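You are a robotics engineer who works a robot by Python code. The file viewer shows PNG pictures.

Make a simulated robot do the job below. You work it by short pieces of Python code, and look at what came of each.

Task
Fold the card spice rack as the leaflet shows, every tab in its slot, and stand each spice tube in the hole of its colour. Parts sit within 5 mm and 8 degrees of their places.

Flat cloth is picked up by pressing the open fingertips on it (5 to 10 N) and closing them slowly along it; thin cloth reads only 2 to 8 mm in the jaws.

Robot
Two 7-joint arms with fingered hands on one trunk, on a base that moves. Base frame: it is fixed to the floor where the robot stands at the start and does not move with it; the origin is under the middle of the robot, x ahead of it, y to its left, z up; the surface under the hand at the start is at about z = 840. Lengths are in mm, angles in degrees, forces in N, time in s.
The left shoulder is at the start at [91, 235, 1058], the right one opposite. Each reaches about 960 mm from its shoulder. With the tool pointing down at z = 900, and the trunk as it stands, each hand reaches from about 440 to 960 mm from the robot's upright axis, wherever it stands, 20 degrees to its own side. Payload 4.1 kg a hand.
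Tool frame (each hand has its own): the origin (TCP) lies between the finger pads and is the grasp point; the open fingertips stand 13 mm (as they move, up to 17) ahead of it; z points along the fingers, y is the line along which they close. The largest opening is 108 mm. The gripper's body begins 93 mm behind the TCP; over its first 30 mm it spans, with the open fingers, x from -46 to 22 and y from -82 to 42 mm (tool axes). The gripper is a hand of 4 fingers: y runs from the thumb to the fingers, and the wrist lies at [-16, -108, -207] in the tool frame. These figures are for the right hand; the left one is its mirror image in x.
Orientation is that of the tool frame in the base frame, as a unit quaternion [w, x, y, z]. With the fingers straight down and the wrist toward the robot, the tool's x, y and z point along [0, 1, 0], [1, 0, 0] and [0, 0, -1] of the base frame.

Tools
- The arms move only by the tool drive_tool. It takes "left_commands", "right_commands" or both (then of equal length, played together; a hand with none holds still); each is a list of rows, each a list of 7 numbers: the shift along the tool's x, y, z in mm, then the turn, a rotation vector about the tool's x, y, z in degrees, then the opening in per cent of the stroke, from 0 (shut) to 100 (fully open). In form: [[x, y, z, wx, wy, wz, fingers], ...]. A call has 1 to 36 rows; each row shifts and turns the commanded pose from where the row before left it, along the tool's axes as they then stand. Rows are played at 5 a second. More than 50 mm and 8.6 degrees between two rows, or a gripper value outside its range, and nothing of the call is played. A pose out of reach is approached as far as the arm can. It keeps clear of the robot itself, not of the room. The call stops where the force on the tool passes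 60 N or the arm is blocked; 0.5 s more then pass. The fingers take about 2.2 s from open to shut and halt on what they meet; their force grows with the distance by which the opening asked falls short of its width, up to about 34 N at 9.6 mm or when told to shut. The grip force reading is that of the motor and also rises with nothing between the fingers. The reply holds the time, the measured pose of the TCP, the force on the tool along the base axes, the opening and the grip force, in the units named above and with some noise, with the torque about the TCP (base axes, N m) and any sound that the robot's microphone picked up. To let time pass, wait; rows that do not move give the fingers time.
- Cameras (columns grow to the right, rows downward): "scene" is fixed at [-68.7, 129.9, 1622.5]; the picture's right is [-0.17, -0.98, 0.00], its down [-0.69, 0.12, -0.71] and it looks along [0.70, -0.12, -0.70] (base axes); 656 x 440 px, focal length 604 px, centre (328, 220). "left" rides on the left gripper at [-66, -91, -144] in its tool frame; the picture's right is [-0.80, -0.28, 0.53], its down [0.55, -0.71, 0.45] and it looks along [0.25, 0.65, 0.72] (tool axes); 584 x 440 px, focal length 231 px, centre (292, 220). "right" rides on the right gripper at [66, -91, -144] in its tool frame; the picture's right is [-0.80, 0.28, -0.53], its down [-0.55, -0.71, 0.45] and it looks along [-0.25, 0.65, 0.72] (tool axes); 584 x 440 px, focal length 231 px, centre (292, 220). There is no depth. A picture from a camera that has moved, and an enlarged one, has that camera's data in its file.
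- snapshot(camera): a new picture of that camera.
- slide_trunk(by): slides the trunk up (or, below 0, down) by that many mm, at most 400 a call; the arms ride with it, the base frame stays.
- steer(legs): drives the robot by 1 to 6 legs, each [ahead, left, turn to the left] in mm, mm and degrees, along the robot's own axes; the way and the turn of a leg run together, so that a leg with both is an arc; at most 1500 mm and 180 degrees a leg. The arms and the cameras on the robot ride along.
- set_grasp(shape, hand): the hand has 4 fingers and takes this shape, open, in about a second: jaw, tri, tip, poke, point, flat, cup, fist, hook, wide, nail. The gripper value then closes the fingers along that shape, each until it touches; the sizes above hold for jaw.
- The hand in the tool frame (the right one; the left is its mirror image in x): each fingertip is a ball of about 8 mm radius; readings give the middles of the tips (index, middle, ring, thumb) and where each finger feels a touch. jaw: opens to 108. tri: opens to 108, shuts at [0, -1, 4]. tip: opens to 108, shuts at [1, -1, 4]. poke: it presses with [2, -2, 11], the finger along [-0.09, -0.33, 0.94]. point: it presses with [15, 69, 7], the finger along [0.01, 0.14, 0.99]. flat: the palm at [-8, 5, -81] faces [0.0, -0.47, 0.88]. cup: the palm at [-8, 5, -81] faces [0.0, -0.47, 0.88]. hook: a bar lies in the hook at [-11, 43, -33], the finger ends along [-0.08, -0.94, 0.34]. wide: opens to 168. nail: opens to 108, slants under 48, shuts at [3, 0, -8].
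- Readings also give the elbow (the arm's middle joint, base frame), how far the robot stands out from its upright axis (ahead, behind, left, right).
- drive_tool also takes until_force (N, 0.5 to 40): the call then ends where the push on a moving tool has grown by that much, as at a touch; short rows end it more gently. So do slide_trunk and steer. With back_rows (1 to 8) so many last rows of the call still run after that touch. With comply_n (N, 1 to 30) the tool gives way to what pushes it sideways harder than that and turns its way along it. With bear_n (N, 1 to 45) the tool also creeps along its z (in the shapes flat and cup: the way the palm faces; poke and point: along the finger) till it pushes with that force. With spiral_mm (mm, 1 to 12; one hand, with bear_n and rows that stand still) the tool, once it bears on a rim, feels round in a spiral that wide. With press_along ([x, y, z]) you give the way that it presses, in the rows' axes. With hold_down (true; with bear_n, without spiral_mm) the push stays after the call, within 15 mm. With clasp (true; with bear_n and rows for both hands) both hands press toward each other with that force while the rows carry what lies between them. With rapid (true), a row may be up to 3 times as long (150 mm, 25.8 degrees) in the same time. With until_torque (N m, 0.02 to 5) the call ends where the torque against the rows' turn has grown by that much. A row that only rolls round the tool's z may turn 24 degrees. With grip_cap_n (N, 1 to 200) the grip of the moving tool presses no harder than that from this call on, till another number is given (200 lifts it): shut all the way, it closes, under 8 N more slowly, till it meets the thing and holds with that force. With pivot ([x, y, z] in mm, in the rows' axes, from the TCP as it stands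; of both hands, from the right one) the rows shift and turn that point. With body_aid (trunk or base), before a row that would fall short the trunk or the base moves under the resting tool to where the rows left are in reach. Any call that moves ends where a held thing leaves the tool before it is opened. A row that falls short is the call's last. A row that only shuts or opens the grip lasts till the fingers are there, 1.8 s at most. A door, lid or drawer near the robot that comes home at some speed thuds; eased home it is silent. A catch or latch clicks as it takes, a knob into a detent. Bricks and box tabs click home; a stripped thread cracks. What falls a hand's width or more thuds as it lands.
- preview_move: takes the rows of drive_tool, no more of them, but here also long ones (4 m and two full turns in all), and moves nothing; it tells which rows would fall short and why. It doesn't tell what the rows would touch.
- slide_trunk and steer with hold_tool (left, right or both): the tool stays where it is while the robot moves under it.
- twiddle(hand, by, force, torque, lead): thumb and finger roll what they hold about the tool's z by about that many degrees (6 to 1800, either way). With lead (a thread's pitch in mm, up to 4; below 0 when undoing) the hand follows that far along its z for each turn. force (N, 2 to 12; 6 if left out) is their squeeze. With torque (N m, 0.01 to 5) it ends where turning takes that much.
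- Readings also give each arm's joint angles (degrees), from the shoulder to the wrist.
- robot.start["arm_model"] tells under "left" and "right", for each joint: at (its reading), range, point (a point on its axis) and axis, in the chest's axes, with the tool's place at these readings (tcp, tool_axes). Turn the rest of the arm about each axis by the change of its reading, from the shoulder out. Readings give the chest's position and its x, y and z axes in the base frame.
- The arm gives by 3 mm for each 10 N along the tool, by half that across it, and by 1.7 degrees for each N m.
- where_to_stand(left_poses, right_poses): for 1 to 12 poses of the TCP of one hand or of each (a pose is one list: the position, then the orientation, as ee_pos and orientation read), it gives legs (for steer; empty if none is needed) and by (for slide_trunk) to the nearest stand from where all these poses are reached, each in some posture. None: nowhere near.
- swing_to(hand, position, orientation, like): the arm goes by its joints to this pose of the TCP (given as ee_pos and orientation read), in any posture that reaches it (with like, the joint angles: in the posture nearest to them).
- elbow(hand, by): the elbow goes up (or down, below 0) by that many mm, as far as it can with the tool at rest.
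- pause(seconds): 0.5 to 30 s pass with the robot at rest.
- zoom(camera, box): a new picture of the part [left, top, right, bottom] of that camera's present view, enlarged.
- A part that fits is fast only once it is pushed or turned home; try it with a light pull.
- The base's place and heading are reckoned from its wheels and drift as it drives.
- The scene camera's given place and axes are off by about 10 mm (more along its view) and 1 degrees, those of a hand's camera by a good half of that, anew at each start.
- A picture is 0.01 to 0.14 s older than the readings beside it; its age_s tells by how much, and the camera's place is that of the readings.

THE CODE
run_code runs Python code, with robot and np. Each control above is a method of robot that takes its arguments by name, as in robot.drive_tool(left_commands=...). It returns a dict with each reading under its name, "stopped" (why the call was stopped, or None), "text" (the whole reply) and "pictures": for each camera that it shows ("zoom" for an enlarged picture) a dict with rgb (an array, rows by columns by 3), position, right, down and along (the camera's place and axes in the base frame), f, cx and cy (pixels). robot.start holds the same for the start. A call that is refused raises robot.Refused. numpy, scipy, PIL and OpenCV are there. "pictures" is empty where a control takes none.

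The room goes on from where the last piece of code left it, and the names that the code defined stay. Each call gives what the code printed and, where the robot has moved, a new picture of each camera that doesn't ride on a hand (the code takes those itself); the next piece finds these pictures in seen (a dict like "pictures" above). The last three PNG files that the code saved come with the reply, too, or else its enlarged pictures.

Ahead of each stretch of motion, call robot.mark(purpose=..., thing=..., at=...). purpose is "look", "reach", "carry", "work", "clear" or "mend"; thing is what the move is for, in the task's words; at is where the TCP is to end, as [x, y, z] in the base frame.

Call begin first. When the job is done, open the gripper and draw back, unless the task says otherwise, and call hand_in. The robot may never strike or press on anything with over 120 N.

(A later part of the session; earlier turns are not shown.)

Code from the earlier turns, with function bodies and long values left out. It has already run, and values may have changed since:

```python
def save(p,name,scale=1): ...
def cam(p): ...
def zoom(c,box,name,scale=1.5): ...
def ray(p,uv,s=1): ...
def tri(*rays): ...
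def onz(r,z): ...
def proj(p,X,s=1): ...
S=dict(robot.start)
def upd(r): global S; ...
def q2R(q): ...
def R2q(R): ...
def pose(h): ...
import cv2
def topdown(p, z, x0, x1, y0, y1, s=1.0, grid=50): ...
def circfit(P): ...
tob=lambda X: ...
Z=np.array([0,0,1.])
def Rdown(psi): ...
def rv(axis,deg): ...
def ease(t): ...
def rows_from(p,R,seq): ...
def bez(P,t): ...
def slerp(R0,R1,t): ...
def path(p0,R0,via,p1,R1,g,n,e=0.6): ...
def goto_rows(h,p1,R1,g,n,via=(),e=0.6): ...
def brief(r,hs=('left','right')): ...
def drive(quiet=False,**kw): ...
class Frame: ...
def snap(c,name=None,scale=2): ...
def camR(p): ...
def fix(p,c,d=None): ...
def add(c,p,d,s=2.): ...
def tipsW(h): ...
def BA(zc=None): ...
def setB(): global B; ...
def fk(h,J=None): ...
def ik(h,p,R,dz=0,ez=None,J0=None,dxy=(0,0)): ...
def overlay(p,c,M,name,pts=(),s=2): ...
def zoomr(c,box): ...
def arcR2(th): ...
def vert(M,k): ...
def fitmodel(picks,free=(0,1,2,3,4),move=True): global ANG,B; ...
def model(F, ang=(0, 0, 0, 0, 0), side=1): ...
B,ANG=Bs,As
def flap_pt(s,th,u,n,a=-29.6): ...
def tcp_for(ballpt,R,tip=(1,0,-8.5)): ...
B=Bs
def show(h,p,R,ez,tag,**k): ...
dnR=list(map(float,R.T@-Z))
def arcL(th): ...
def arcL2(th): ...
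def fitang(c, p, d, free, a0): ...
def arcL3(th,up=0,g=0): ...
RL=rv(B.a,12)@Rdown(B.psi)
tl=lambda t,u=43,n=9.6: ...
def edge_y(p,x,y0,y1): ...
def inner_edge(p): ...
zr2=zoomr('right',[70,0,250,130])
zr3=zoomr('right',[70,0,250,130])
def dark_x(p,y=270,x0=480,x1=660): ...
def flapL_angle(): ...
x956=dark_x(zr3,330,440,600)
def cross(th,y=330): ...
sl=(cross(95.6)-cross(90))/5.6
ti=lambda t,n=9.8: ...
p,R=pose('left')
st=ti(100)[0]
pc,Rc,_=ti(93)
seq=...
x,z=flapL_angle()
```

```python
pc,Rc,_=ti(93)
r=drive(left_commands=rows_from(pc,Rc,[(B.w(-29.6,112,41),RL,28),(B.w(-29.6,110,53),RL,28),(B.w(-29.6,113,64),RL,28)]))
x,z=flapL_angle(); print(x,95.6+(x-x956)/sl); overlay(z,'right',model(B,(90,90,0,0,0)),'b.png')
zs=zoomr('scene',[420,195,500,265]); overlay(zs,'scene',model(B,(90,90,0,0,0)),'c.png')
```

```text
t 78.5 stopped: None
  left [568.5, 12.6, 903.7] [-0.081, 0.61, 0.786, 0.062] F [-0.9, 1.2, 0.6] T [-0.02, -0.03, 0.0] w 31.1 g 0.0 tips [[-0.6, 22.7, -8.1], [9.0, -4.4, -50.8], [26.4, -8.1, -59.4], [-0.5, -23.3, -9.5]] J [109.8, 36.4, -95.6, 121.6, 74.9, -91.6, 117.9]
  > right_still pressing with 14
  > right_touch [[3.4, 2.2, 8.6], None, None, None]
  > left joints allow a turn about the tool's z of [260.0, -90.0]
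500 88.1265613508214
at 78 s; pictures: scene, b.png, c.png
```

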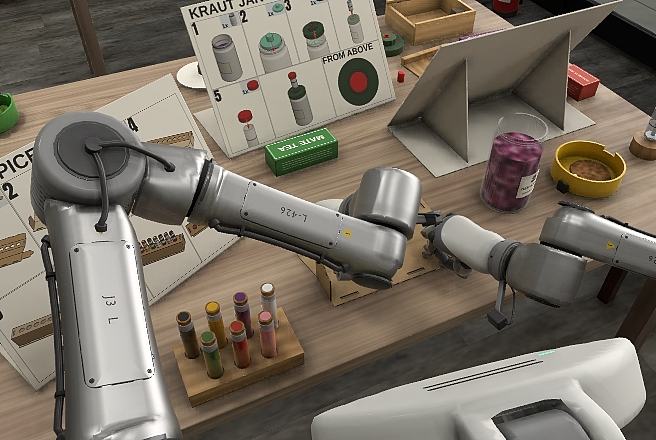

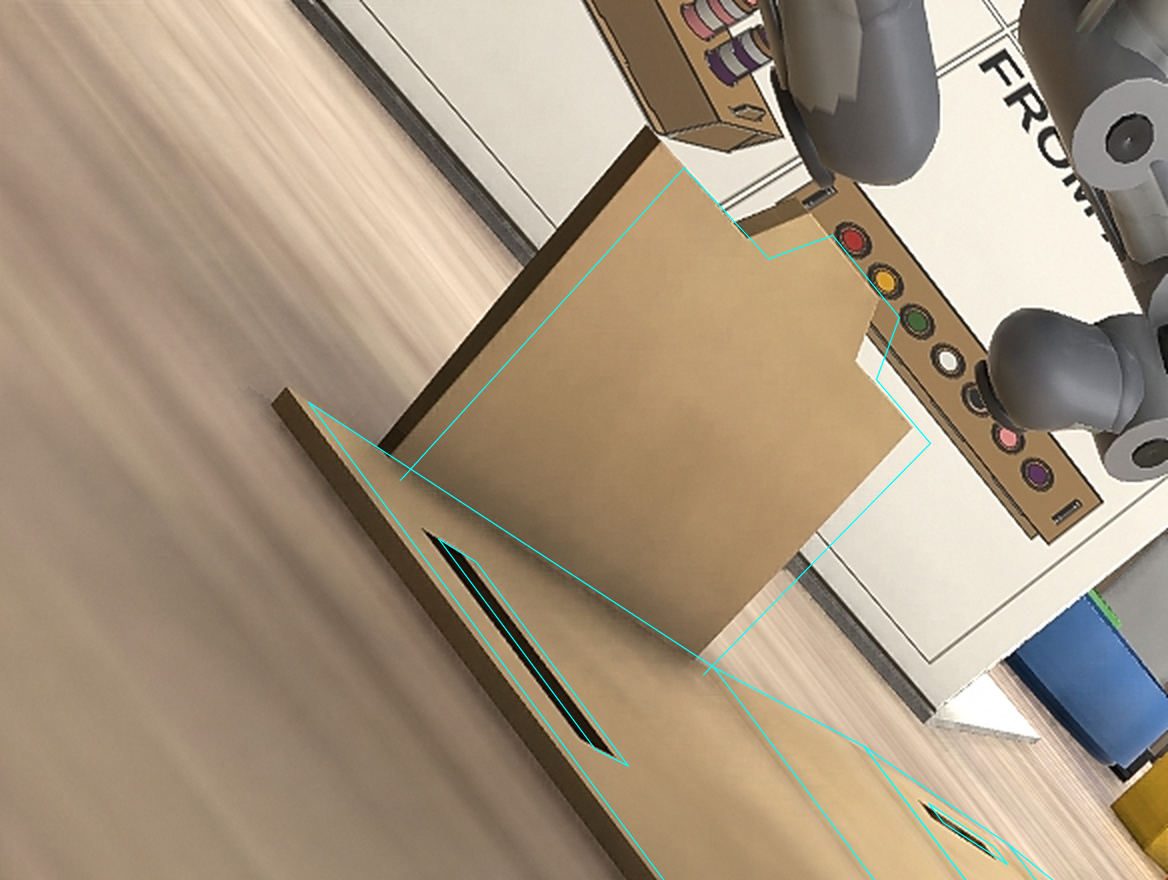

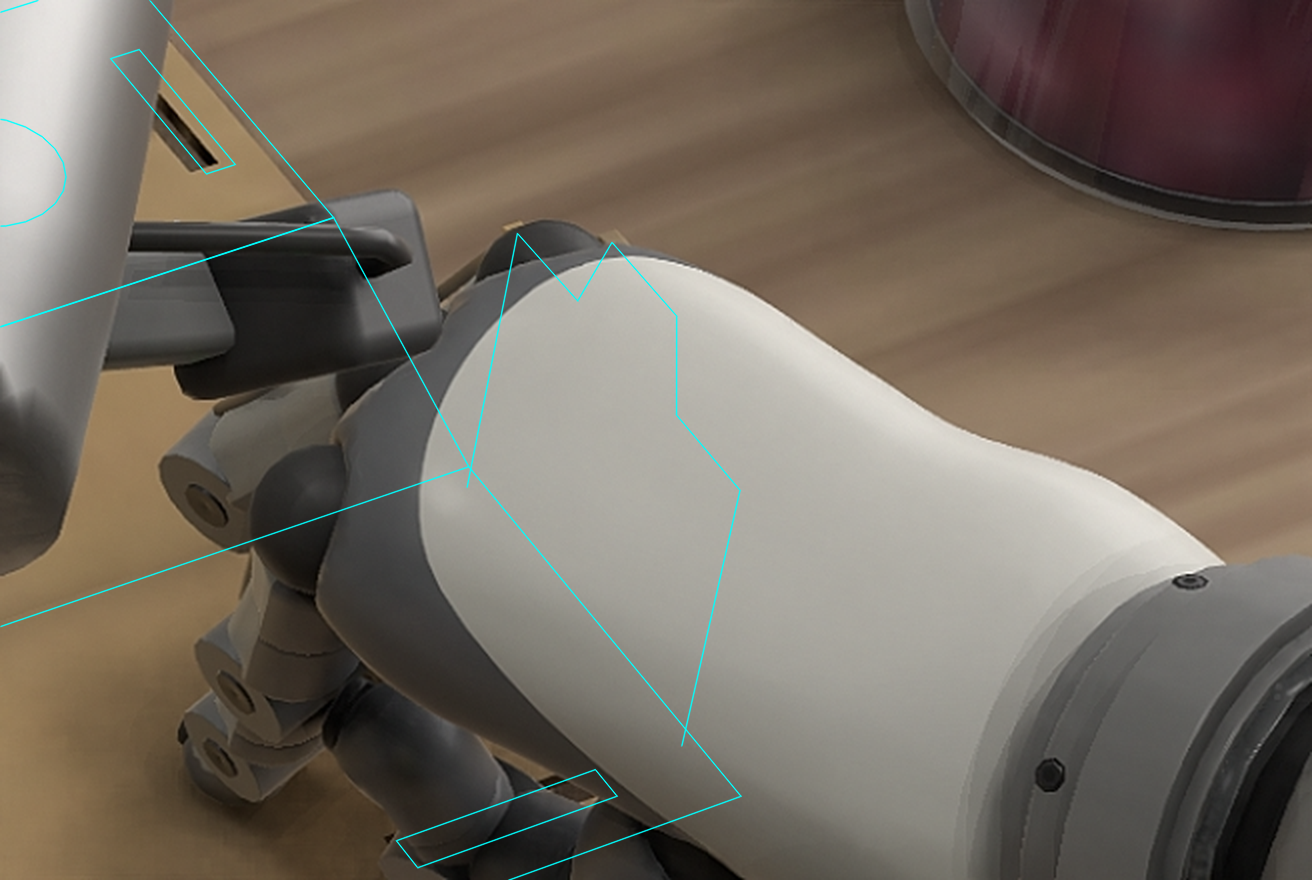

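```python
def ang_L():
    z=zoomr('right',[70,0,250,130]); g=cv2.GaussianBlur(z['rgb'].astype(np.float32).mean(2),(0,0),0.6)
    def ex(y,x0,x1):
        row=g[y//2]; i=x0//2+np.argmin(np.convolve(row,np.ones(5)/5,'same')[x0//2:x1//2]); d=np.diff(row); j=i+np.argmax(d[i:i+12]); den=d[j-1]-2*d[j]+d[j+1]
        return 2*(j+1+0.5*(d[j-1]-d[j+1])/den)
    xs=[ex(y,int(500+(330-y)*0.9)-40,int(500+(330-y)*0.9)+50) for y in(290,310,330,420,430)]
    return np.mean(xs[:3])-np.mean(xs[3:]),z
d88,_=ang_L(); sl2=((cross(90,310)-cross(90,425))-(cross(88,310)-cross(88,425)))/2; print(d88,sl2)
robot.mark(purpose='mend',thing='set the left end flap upright',at=list(B.w(-29.6,137,35)))
p,R=pose('left'); st=tl(82)[0]
seq=path(p,R,[B.w(-29.6,135,72),B.w(-29.6,152,66)],st,RL,lambda t:28 if t<0.6 else 22,7,e=0.3)+[tl(85),tl(87)]
r=drive(left_commands=rows_from(p,R,seq),quiet=True); cur=87
for i in range(4):
    d,z=ang_L(); a=88.1+(d-d88)/sl2; print(cur,round(a,2),B.l(pose('left')[0]))
    if a>89.6: break
    st_=min(1.9,90.0-a); r=drive(left_commands=rows_from(*tl(cur)[:2],[tl(cur+st_)]),quiet=True); cur+=st_
overlay(z,'right',model(B,(90,90,0,0,0)),'b.png')
```

```text
100.2876895802716 3.3706509210801414
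87 88.21 [-29.1 140.1  35.5]
88.79189805923647 88.14 [-28.8 138.8  37.5]
90.65568317413002 88.53 [-29.  138.3  37.1]
92.1241438435929 90.72 [-28.9 136.3  36.2]
at 82 s; pictures: scene, b.png
```

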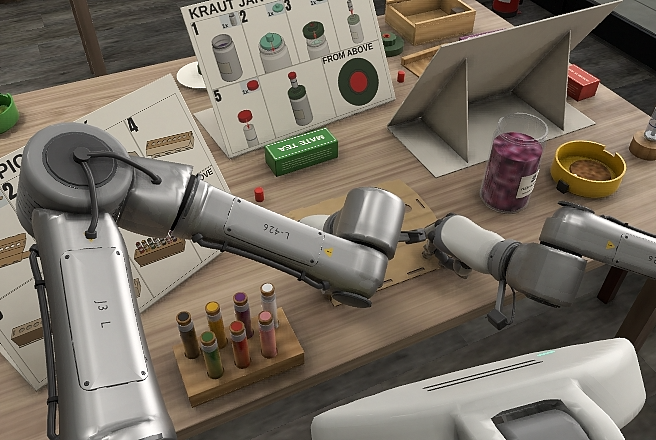

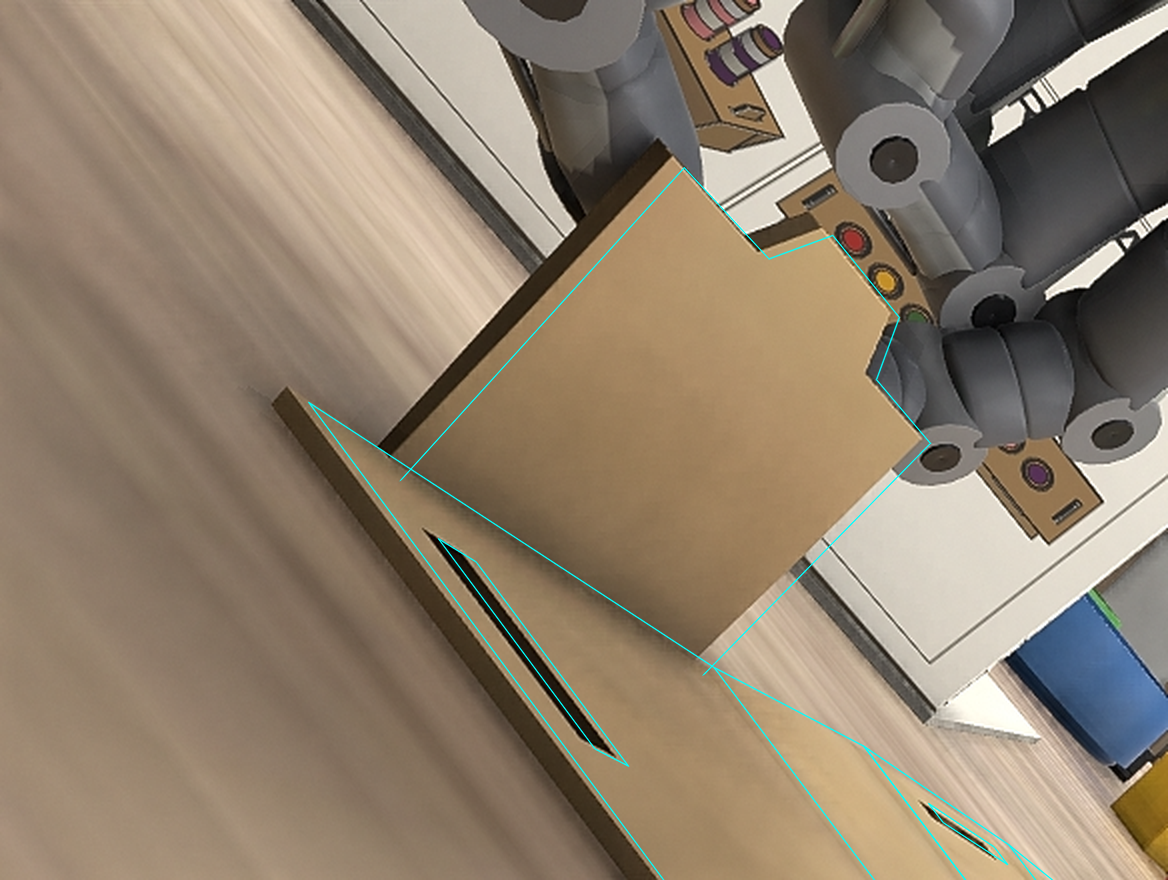

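```python
ANG[:]=[90.5,90.6,0,0,0]
def Rhook(yaw,tilt_b=0,ry=10,rx=6.5): return rv(B.b,tilt_b)@Rdown(B.psi+yaw)@rv([0,1,0],ry)@rv([1,0,0],rx)
NC=np.array([-5.5,22.5,0.3])
Rk=Rhook(-28); pk=B.w(169,-3,9)-Rk@NC
robot.mark(purpose='reach',thing='far edge of the card sheet',at=list(pk))
pc,Rc,_=tl(cur)
seq=[(pc+5*B.b+3*Z,Rc,22),(pc+9*B.b+16*Z,Rc,26),(pc+9*B.b+4*B.a+36*Z,Rc,30)]
seq+=path(seq[-1][0],Rc,[B.w(10,140,105),B.w(150,10,75)],pk,Rk,34,12,e=0.45)
rows=rows_from(pc,Rc,seq); print(robot.preview_move(left_commands=rows)['text'])
r=drive(left_commands=rows)
print(S['left_elbow'])
d,z=ang_L(); print('left flap',88.1+(d-d88)/sl2)
r=drive(right_commands=[[0,0,0,0,0,0,100]]*4,bear_n=21,press_along=dnR,hold_down=True)
print([B.l(t) for t in tipsW('right')],[B.l(t) for t in tipsW('left')])
Lv=snap('left'); overlay(Lv,'left',model(B,ANG),'l.png',tipsW('left'))
zl=zoomr('left',[220,190,360,320]); overlay(zl,'left',model(B,ANG),'b.png',tipsW('left'))
Rv=snap('right'); overlay(Rv,'right',model(B,ANG),'r.png',tipsW('left'))
```

```text
every row is in reach
left fingertips at the last pose, as now bent (base frame): [[790.0, -47.0, 859.0], [772.0, -40.0, 907.0], [773.0, -24.0, 919.0], [752.0, -37.0, 866.0]]
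t 85.6 stopped: None
  left [770.3, -40.3, 854.7] [-0.101, 0.776, 0.622, 0.036] F [0.4, -1.0, -0.6] T [-0.02, -0.01, -0.04] w 35.2 g 0.0 tips [[-1.8, 26.7, -6.6], [9.0, -4.4, -50.8], [26.4, -8.1, -59.4], [0.8, -27.6, -8.3]] J [99.2, 23.4, -95.2, 74.0, 73.4, -64.8, 62.6]
  > right_still pressing with 14
  > right_touch [[3.0, 2.5, 9.7], None, None, None]
  > left joints allow a turn about the tool's z of [70.0, -60.0]
[471.8, 225.1, 1127.6]
left flap 90.88206073289582
t 86.6 stopped: None
  right [603.5, -167.2, 848.8] [0.231, 0.402, 0.864, 0.195] F [-3.1, -3.4, 20.2] T [0.1, -0.1, 0.0] w 0.1 g 0.1 tips [[1.7, 4.3, 4.3], [-9.7, -3.8, -51.0], [-26.6, -7.5, -58.7], [6.3, -3.2, -44.9]] J [42.9, 70.4, -41.0, 124.9, -144.5, 37.9, -145.6]
  > left_mean force [0.23, 0.14, 0.18]
  > right_mean force [-2.04, -3.07, 19.43]
  > right_still pressing with 21
  > right_touch [[3.3, 3.2, 9.0], None, None, None]
  > right joints allow a turn about the tool's z of [30.0, -20.0]
[array([-36.5, -66.3,   5.8]), array([-70.3, -80.5,  49.5]), array([-71.5, -97.4,  58. ]), array([-72. , -65.7,  40.9])] [array([174.6,  -3.7,  16.7]), array([152.5,  10.1,  65.3]), array([157.3,  25. ,  77.3]), array([127.5,  22.3,  24.9])]
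at 87 s; pictures: scene, l.png, b.png, r.png
```

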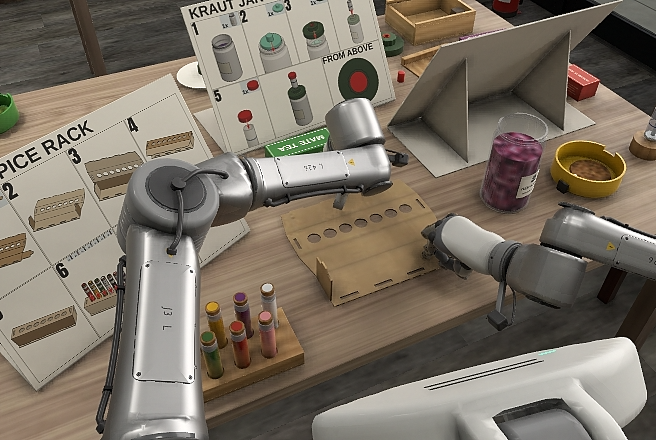

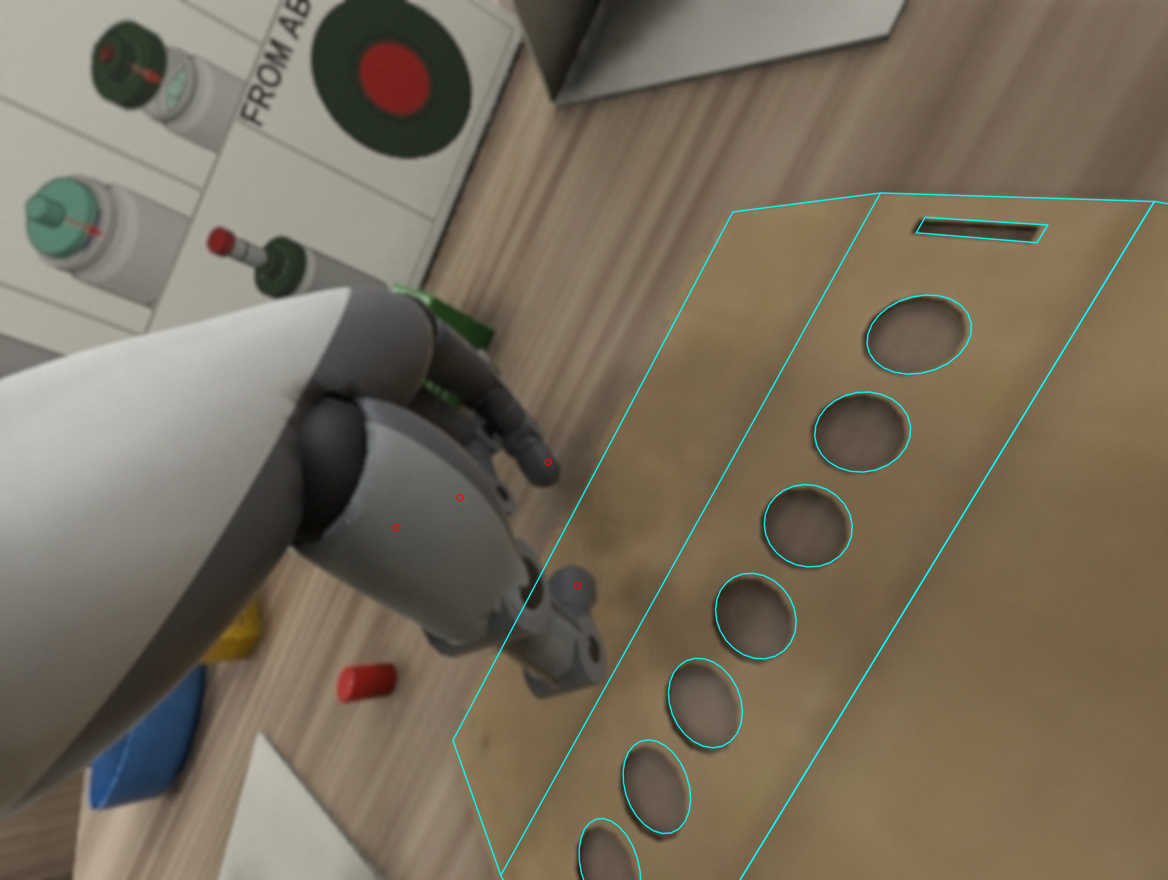

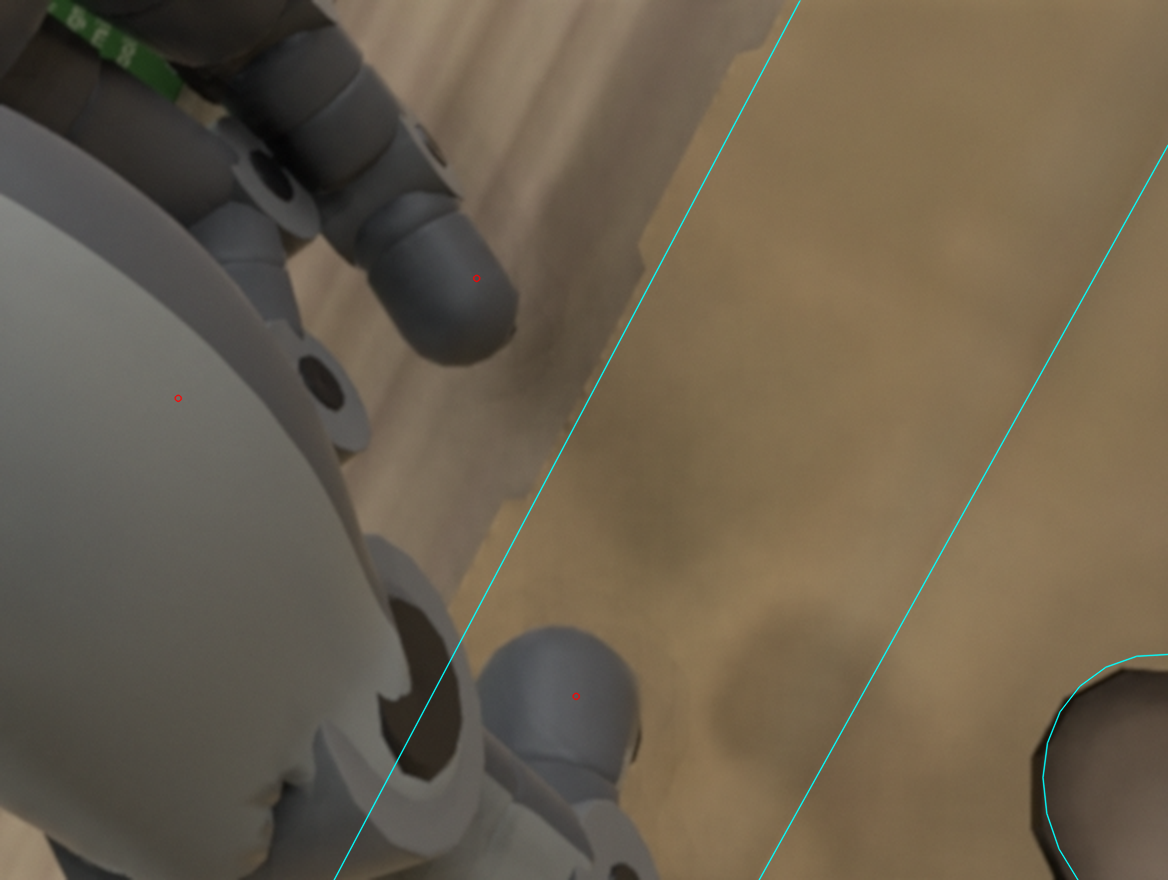

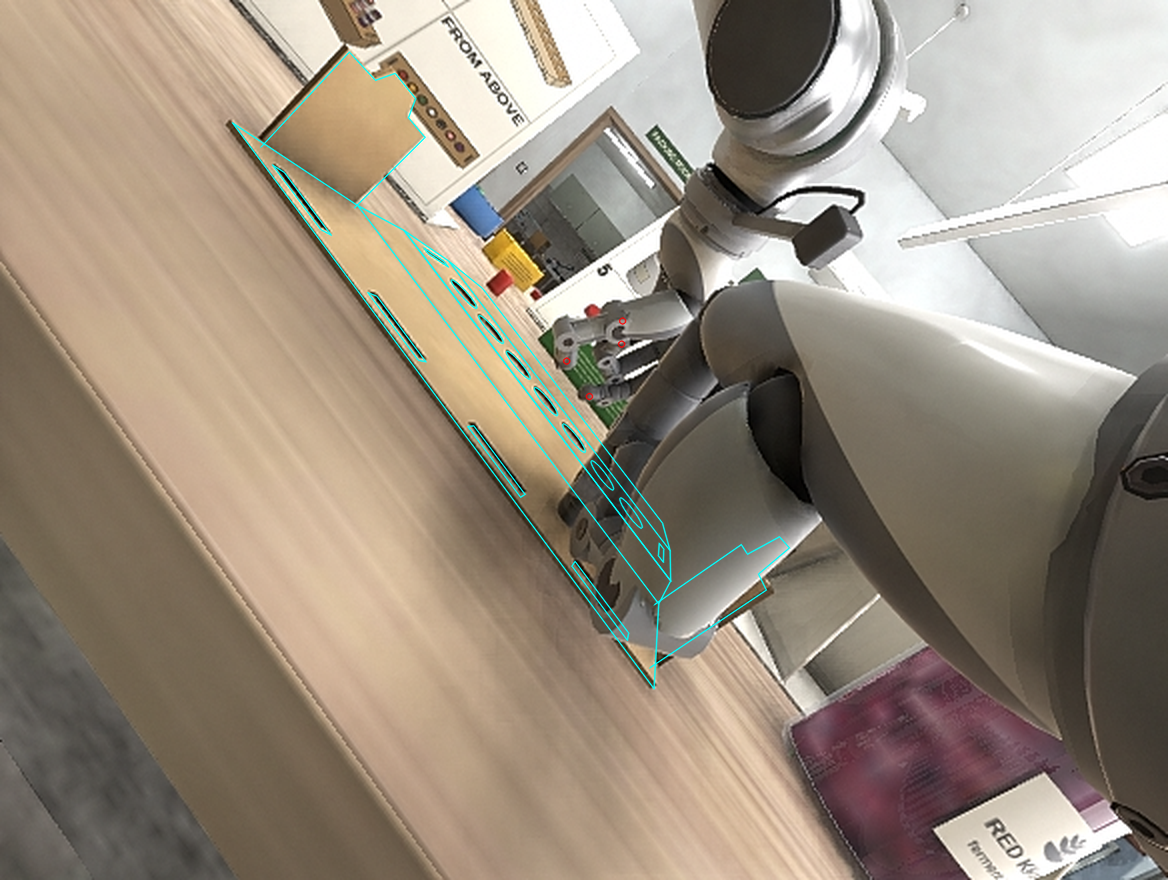

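```python
NC=np.array([-5.2,21.5,0.3])
p,R=pose('left'); dnL=list(map(float,R.T@-Z)); c=p+R@NC; print(B.l(c))
tg=B.w(167,-2,1.5)-R@NC
r=drive(left_commands=rows_from(p,R,path(p,R,[],tg,R,34,2,e=0))+[[0,0,0,0,0,0,34]]*2,bear_n=2,press_along=dnL)
p,R=pose('left'); print(B.l(p+R@NC))
d=list(map(float,R.T@(-2.0*B.a)))
r=drive(left_commands=[d+[0,0,0,34]]*4+[[0,0,0,0,0,0,34]]*2,bear_n=2,press_along=dnL)
p,R=pose('left'); print(B.l(p+R@NC),np.array(r['left_mean force'])@B.a)
zl=zoomr('left',[240,205,320,275]); overlay(zl,'left',model(B,ANG),'b.png',tipsW('left'))
zr=zoomr('right',[260,160,330,220]); overlay(zr,'right',{},'a.png',tipsW('left'))
```

```text
[168.3  -2.9   9.9]
t 87.9 stopped: None
  left [769.1, -38.4, 843.0] [-0.099, 0.776, 0.622, 0.036] F [0.7, -0.1, 1.0] T [-0.01, -0.06, 0.03] w 37.3 g 0.0 tips [[-0.3, 25.8, -8.0], [9.0, -4.4, -50.8], [26.4, -8.1, -59.4], [0.8, -27.6, -8.3]] J [98.3, 23.4, -95.6, 74.6, 72.1, -64.3, 63.6]
  > left_mean force [0.57, -0.05, 1.84]
  > left_touch [[-4.8, 23.7, 1.4], None, None, None]
  > right_mean force [-2.11, -3.4, 20.88]
  > right_still pressing with 21
  > right_touch [[3.2, 3.9, 9.5], None, None, None]
  > left joints allow a turn about the tool's z of [70.0, -60.0]
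[167.9  -0.8  -1.9]
t 89.3 stopped: None
  left [760.5, -40.0, 844.8] [-0.1, 0.775, 0.623, 0.037] F [2.6, 1.8, 3.7] T [0.03, -0.08, 0.04] w 37.5 g 0.1 tips [[-1.0, 27.0, -6.9], [9.0, -4.4, -50.8], [26.4, -8.1, -59.4], [0.8, -27.6, -8.3]] J [98.5, 24.0, -95.5, 76.7, 71.4, -64.9, 65.3]
  > left_mean force [2.31, 0.97, 3.03]
  > left_touch [[-3.8, 25.2, 1.4], None, None, None]
  > right_mean force [-1.13, -2.93, 20.94]
  > right_still pressing with 21
  > right_touch [[2.7, 3.6, 9.4], None, None, None]
  > left joints allow a turn about the tool's z of [70.0, -70.0]
[159.2  -0.2  -0.1] 2.4798502459162988
at 89 s; pictures: scene, b.png, a.png
```

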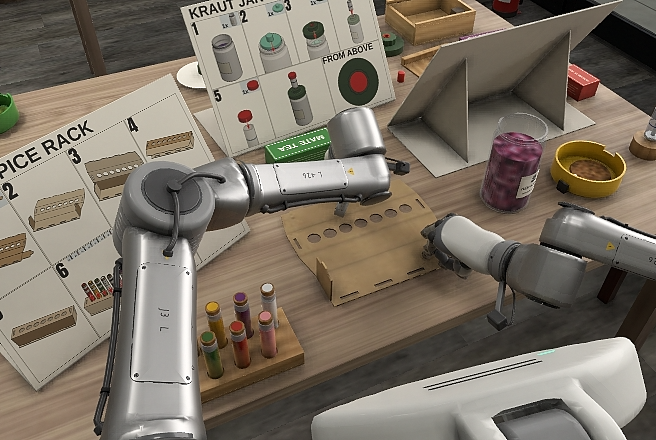

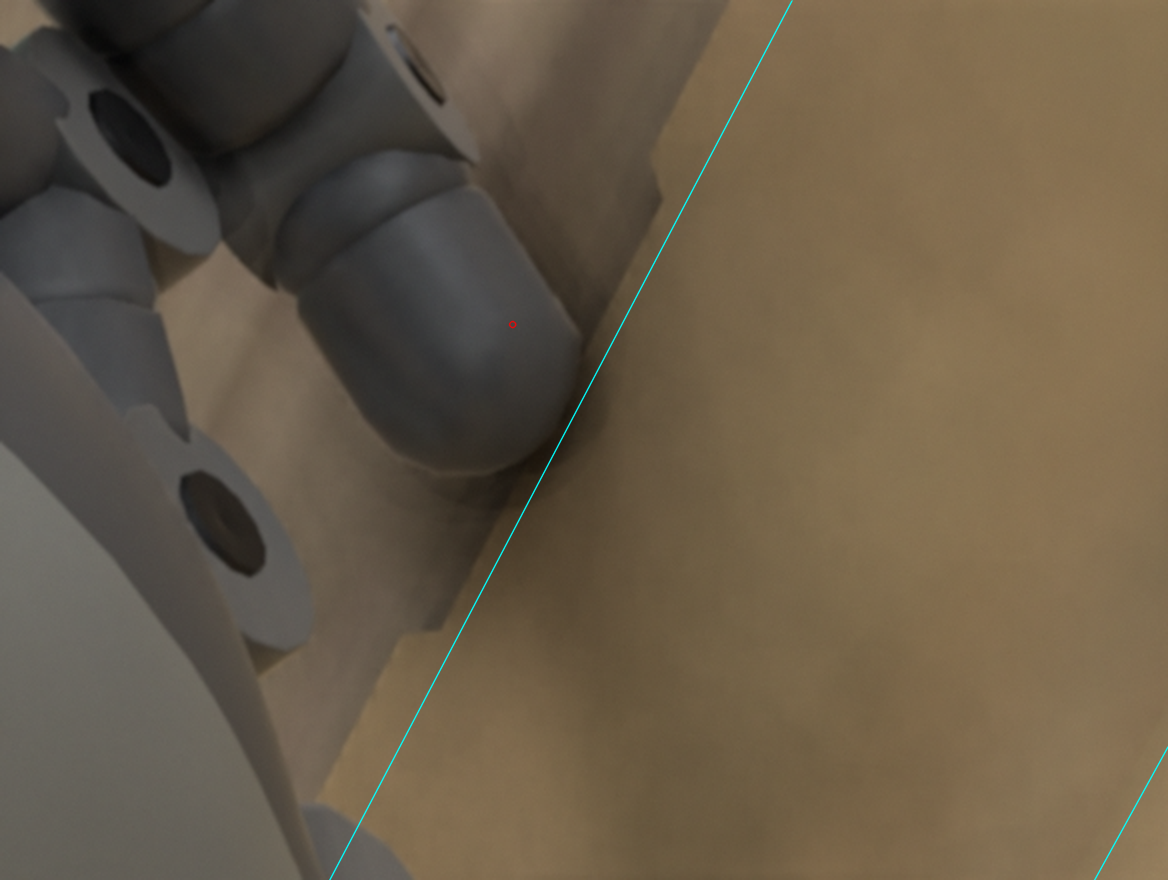

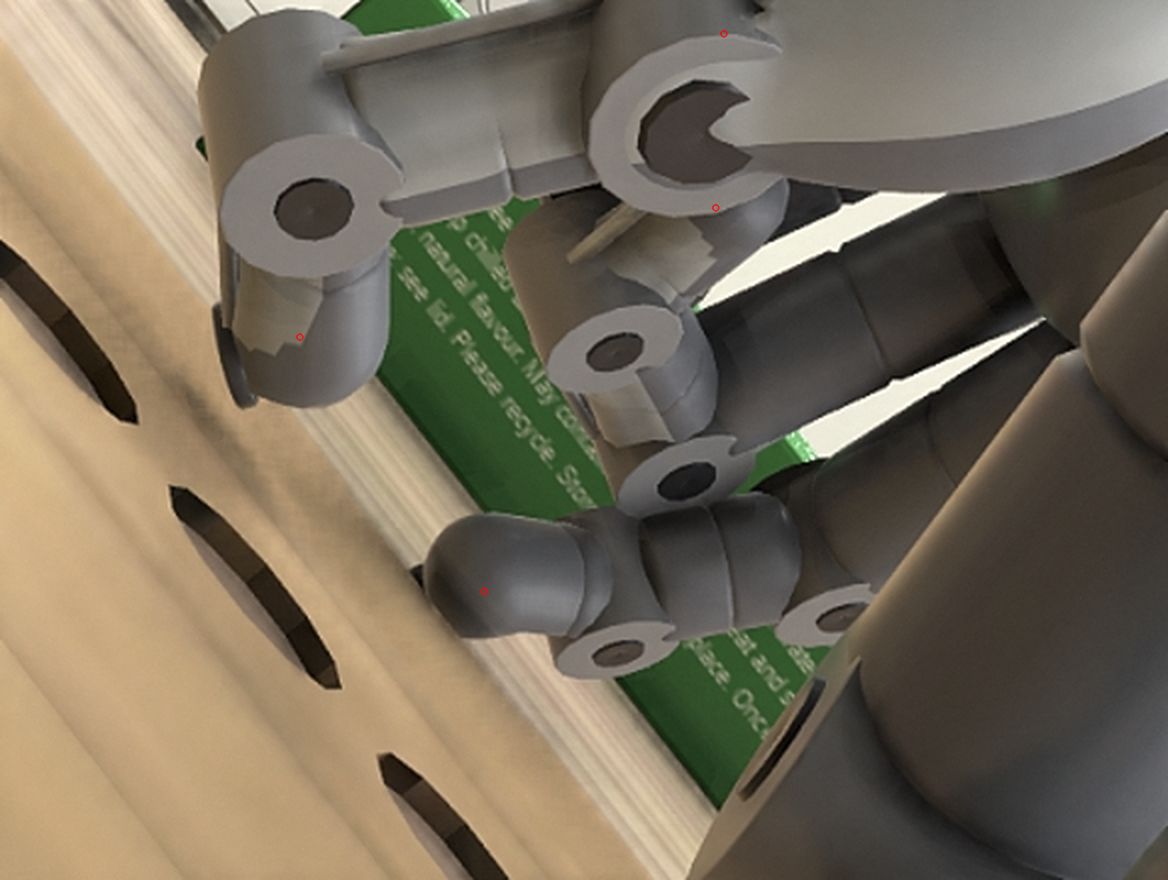

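```python
from scipy.optimize import fsolve
LN=np.array([52.5,59.9,50.0]); WD=np.array([251,271,271])/251
def mom(t): return np.where(t<35,(t+2)/37,1+0.0025*(t-35))
def chain(th):
    al=np.radians(np.cumsum(th)); P=np.r_[[[0,0]],np.cumsum(LN[:,None]*np.c_[np.cos(al),np.sin(al)],0)]; return P,al
def solve_chain(t1,rho):
    def f(x):
        th=np.r_[t1,x[:2]]; P,al=chain(th); e=np.array([np.cos(al[2]),np.sin(al[2])]); n=np.array([-e[1],e[0]]); F=x[2]*(n-rho*e)
        return [ (P[3]-P[i])[0]*F[1]-(P[3]-P[i])[1]*F[0]-370*WD[i]*mom(th[i]) for i in range(3)]
    x=fsolve(f,[min(t1,35)*.6,min(t1,35)*.25,min(t1,35)/16+.1]); return np.r_[t1,x[:2]],x[2]
for t1,rho in[(2,4),(5,3.5),(10,2.6),(15,2),(20,1.5),(25,1.2),(30,.9),(35,.7),(45,.55),(60,.5),(75,.5),(88,.5)]:
    th,F=solve_chain(t1,rho); P,al=chain(th); print(th,'a3',round(th.sum(),1),'tip',P[3],'Ft',round(F,2),'Fax',round(F*rho,2))
```

```text
[ 2.   0.5 -0.9] a3 1.6 tip [162.3   5.9] Ft 0.24 Fax 0.96
[5.  2.6 0.1] a3 7.8 tip [161.2  19.3] Ft 0.46 Fax 1.6
[10.   6.5  2.1] a3 18.6 tip [156.5  42.1] Ft 0.89 Fax 2.3
[15.  10.8  4.4] a3 30.1 tip [147.9  64.8] Ft 1.37 Fax 2.74
[20.  15.   6.5] a3 41.5 tip [135.9  85.4] Ft 1.84 Fax 2.77
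[25.  19.5  8.9] a3 53.4 tip [120.1 104.3] Ft 2.36 Fax 2.84
[30.  23.3 10.8] a3 64.1 tip [103.1 119.2] Ft 2.77 Fax 2.49
[35.  27.4 12.9] a3 75.3 tip [ 83.4 131.6] Ft 3.21 Fax 2.25
[45.  26.7 12.1] a3 83.8 tip [ 61.4 143.7] Ft 3.05 Fax 1.68
[60.  27.7 12.6] a3 100.2 tip [ 19.8 154.5] Ft 3.14 Fax 1.57
[75.  29.3 13.4] a3 117.7 tip [-24.5 153. ] Ft 3.33 Fax 1.67
[88.  30.8 14.3] a3 133.1 tip [-61.2 141.5] Ft 3.52 Fax 1.76
at 89 s; pictures: none, as the robot has not moved
```

```python
robot.mark(purpose='work',thing='fold the back wall up',at=list(B.w(20,15,155)))
T1=[0,2,5,10,15,20,25,30,35,45,60,75,88]; RHO=[4,4,3.5,2.6,2,1.6,1.3,1.0,.8,.6,.55,.5,.5]
def tip_at(t1):
    if t1<=0: return np.array([162.4,0.]),0.,np.zeros(3)
    th,F=solve_chain(t1,np.interp(t1,T1,RHO)); P,al=chain(th); return P[3],al[2],th
pH,RH=pose('left'); cH=B.l(pH+RH@NC); bH=cH[1]
def hook(t1,ax=4.8,nn=-0.6,yaw=-28,tb=0):
    P,al,th=tip_at(t1); e=np.array([np.cos(al),np.sin(al)]); n=np.array([-e[1],e[0]]); q=P-ax*e+nn*n
    R=Rhook(yaw,tb); return B.w(q[0],bH,0.5+q[1])-R@NC,R,34
R00=Rhook(-28)
seq=[hook(0),hook(0.7),hook(2),hook(4),hook(6.3),hook(8.5),hook(10)]
r=drive(left_commands=rows_from(pH,R00,seq)); last=seq[-1]
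p,R=pose('left'); print(B.l(p+R@NC),B.l(last[0]+last[1]@NC),S['right_ft_force'])
th=tip_at(10)[2]
zr=zoomr('right',[220,100,360,230]); overlay(zr,'right',model(B,(90,90,*th)),'a.png',tipsW('left'))
zl=zoomr('left',[240,205,320,275]); overlay(zl,'left',model(B,(90,90,*th)),'b.png',tipsW('left'))
```

```text
t 91.2 stopped: None
  left [758.1, -41.8, 884.2] [-0.099, 0.775, 0.623, 0.037] F [4.9, 2.3, 1.1] T [-0.01, -0.04, 0.11] w 37.6 g 0.0 tips [[-1.2, 26.2, -8.1], [9.0, -4.4, -50.8], [26.4, -8.1, -59.4], [0.8, -27.6, -8.3]] J [101.1, 25.4, -93.1, 77.9, 73.8, -68.0, 64.0]
  > left_touch [[-4.8, 24.0, 1.1], None, None, None]
  > right_still pressing with 21
  > right_touch [[3.8, 4.1, 9.0], None, None, None]
  > left joints allow a turn about the tool's z of [70.0, -70.0]
[156.4  -1.3  39.3] [152.1  -0.2  40.5] [-2.1, -2.5, 21.5]
at 91 s; pictures: scene, a.png, b.png
```

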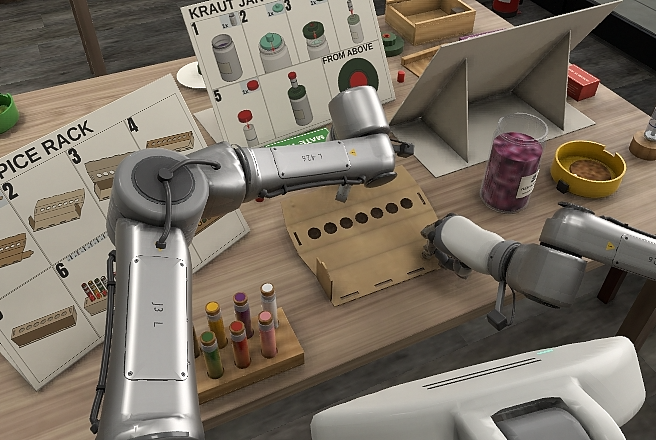

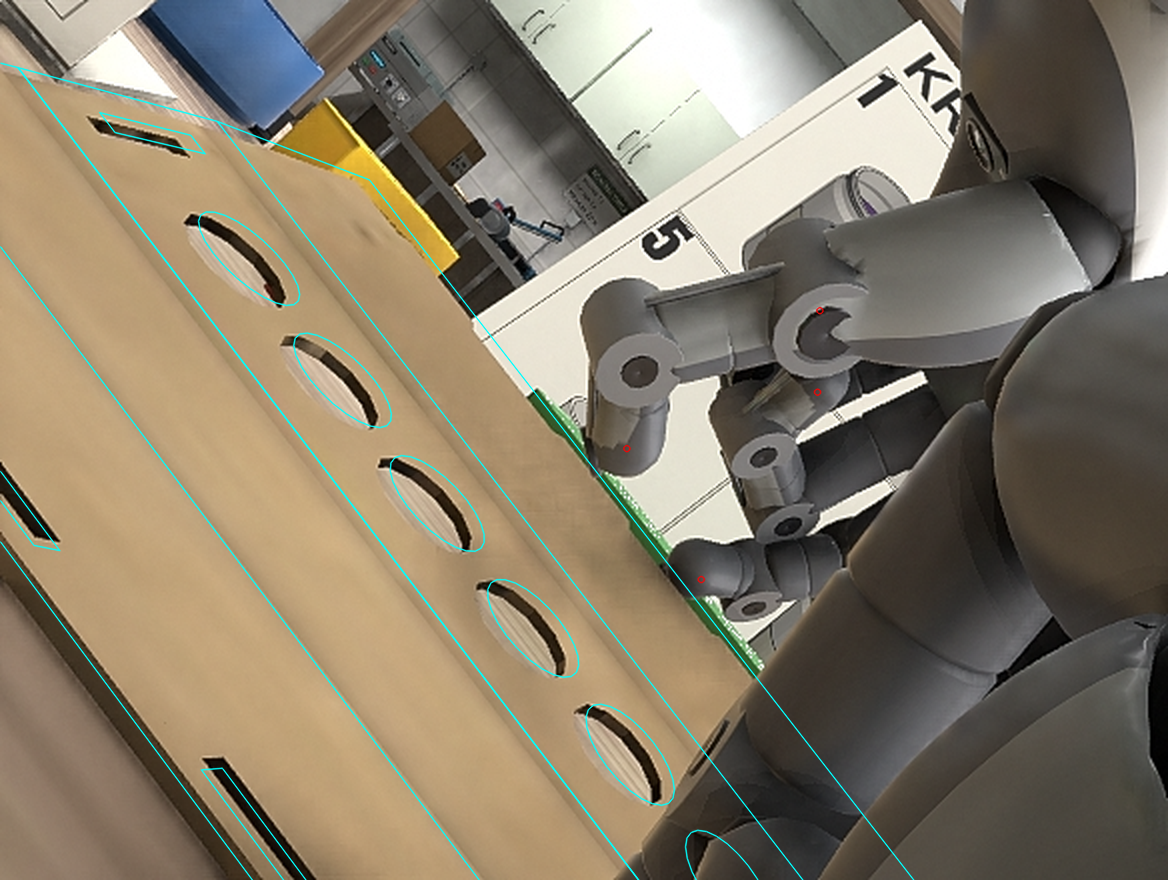

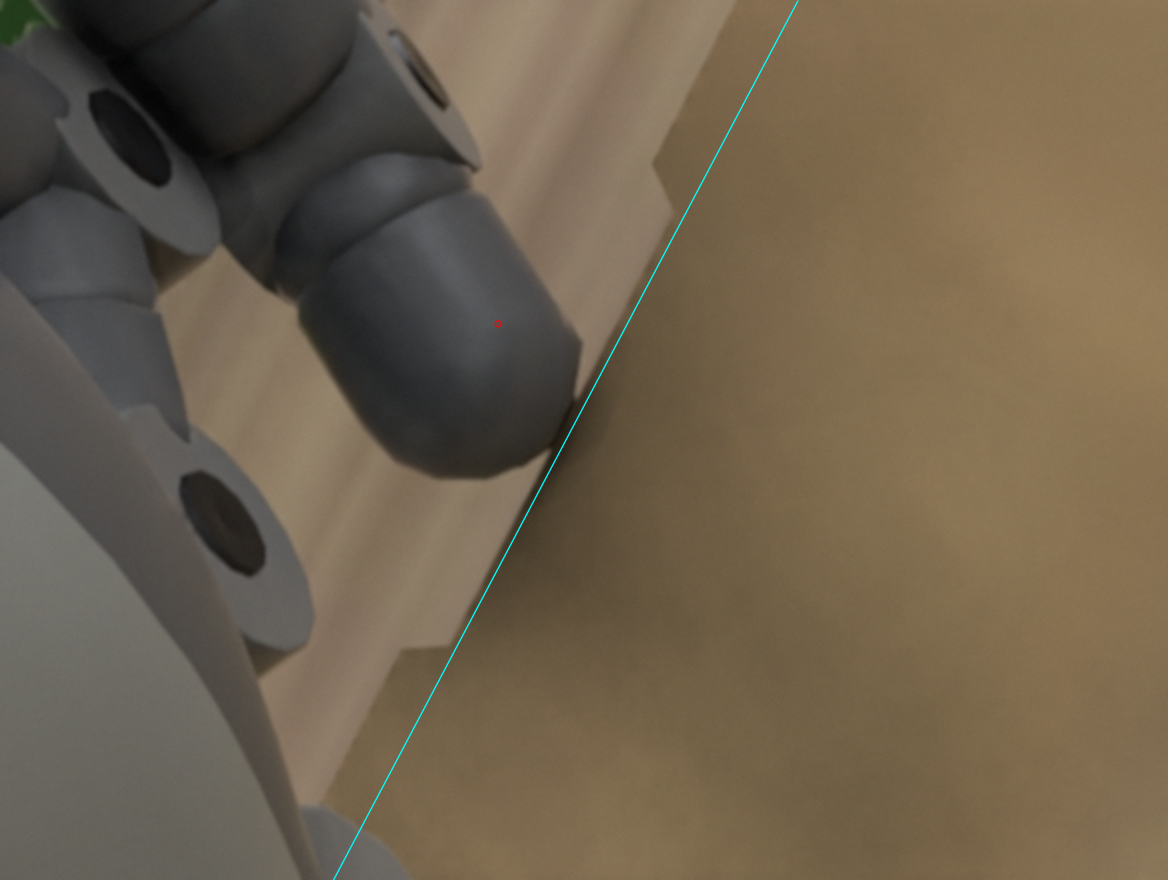

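```python
def hk(t1):
    s=np.clip((t1-20)/60,0,1); return hook(t1,ax=4.8,yaw=-28-52*s,tb=28*s)
seq=[hk(t) for t in(12,15,18.5,22,25.5,29,32.5,36,41,46,50)]
r=drive(left_commands=rows_from(last[0],last[1],seq)); last=seq[-1]
p,R=pose('left'); print(B.l(p+R@NC),B.l(last[0]+last[1]@NC),S['right_ft_force'])
th=tip_at(50)[2]; print(th)
Rv=snap('right'); overlay(Rv,'right',model(B,(90,90,*th)),'a.png',tipsW('left'))
zl=zoomr('left',[220,190,340,310]); overlay(zl,'left',model(B,(90,90,*th)),'b.png',tipsW('left'))
zs=zoomr('scene',[270,120,480,310]); overlay(zs,'scene',model(B,(90,90,*th)),'c.png',tipsW('left'))
```

```text
t 93.9 stopped: None
  left [659.8, -61.7, 990.7] [-0.114, 0.9, 0.417, -0.062] F [-0.1, 0.4, 0.0] T [-0.01, 0.03, -0.03] w 35.6 g 0.0 tips [[-0.5, 26.2, -6.8], [9.0, -4.4, -50.8], [26.4, -8.1, -59.4], [0.8, -27.6, -8.3]] J [105.1, 34.4, -78.3, 87.2, 96.8, -71.1, 36.4]
  > right_still pressing with 21
  > right_touch [[4.2, 3.9, 9.0], None, None, None]
  > left joints allow a turn about the tool's z of [70.0, -110.0]
[ 47.1  -1.8 143.6] [ 47.   -0.2 144.4] [-1.9, -1.7, 21.3]
[50.  27.6 12.7]
at 94 s; pictures: scene, a.png, b.png, c.png
```

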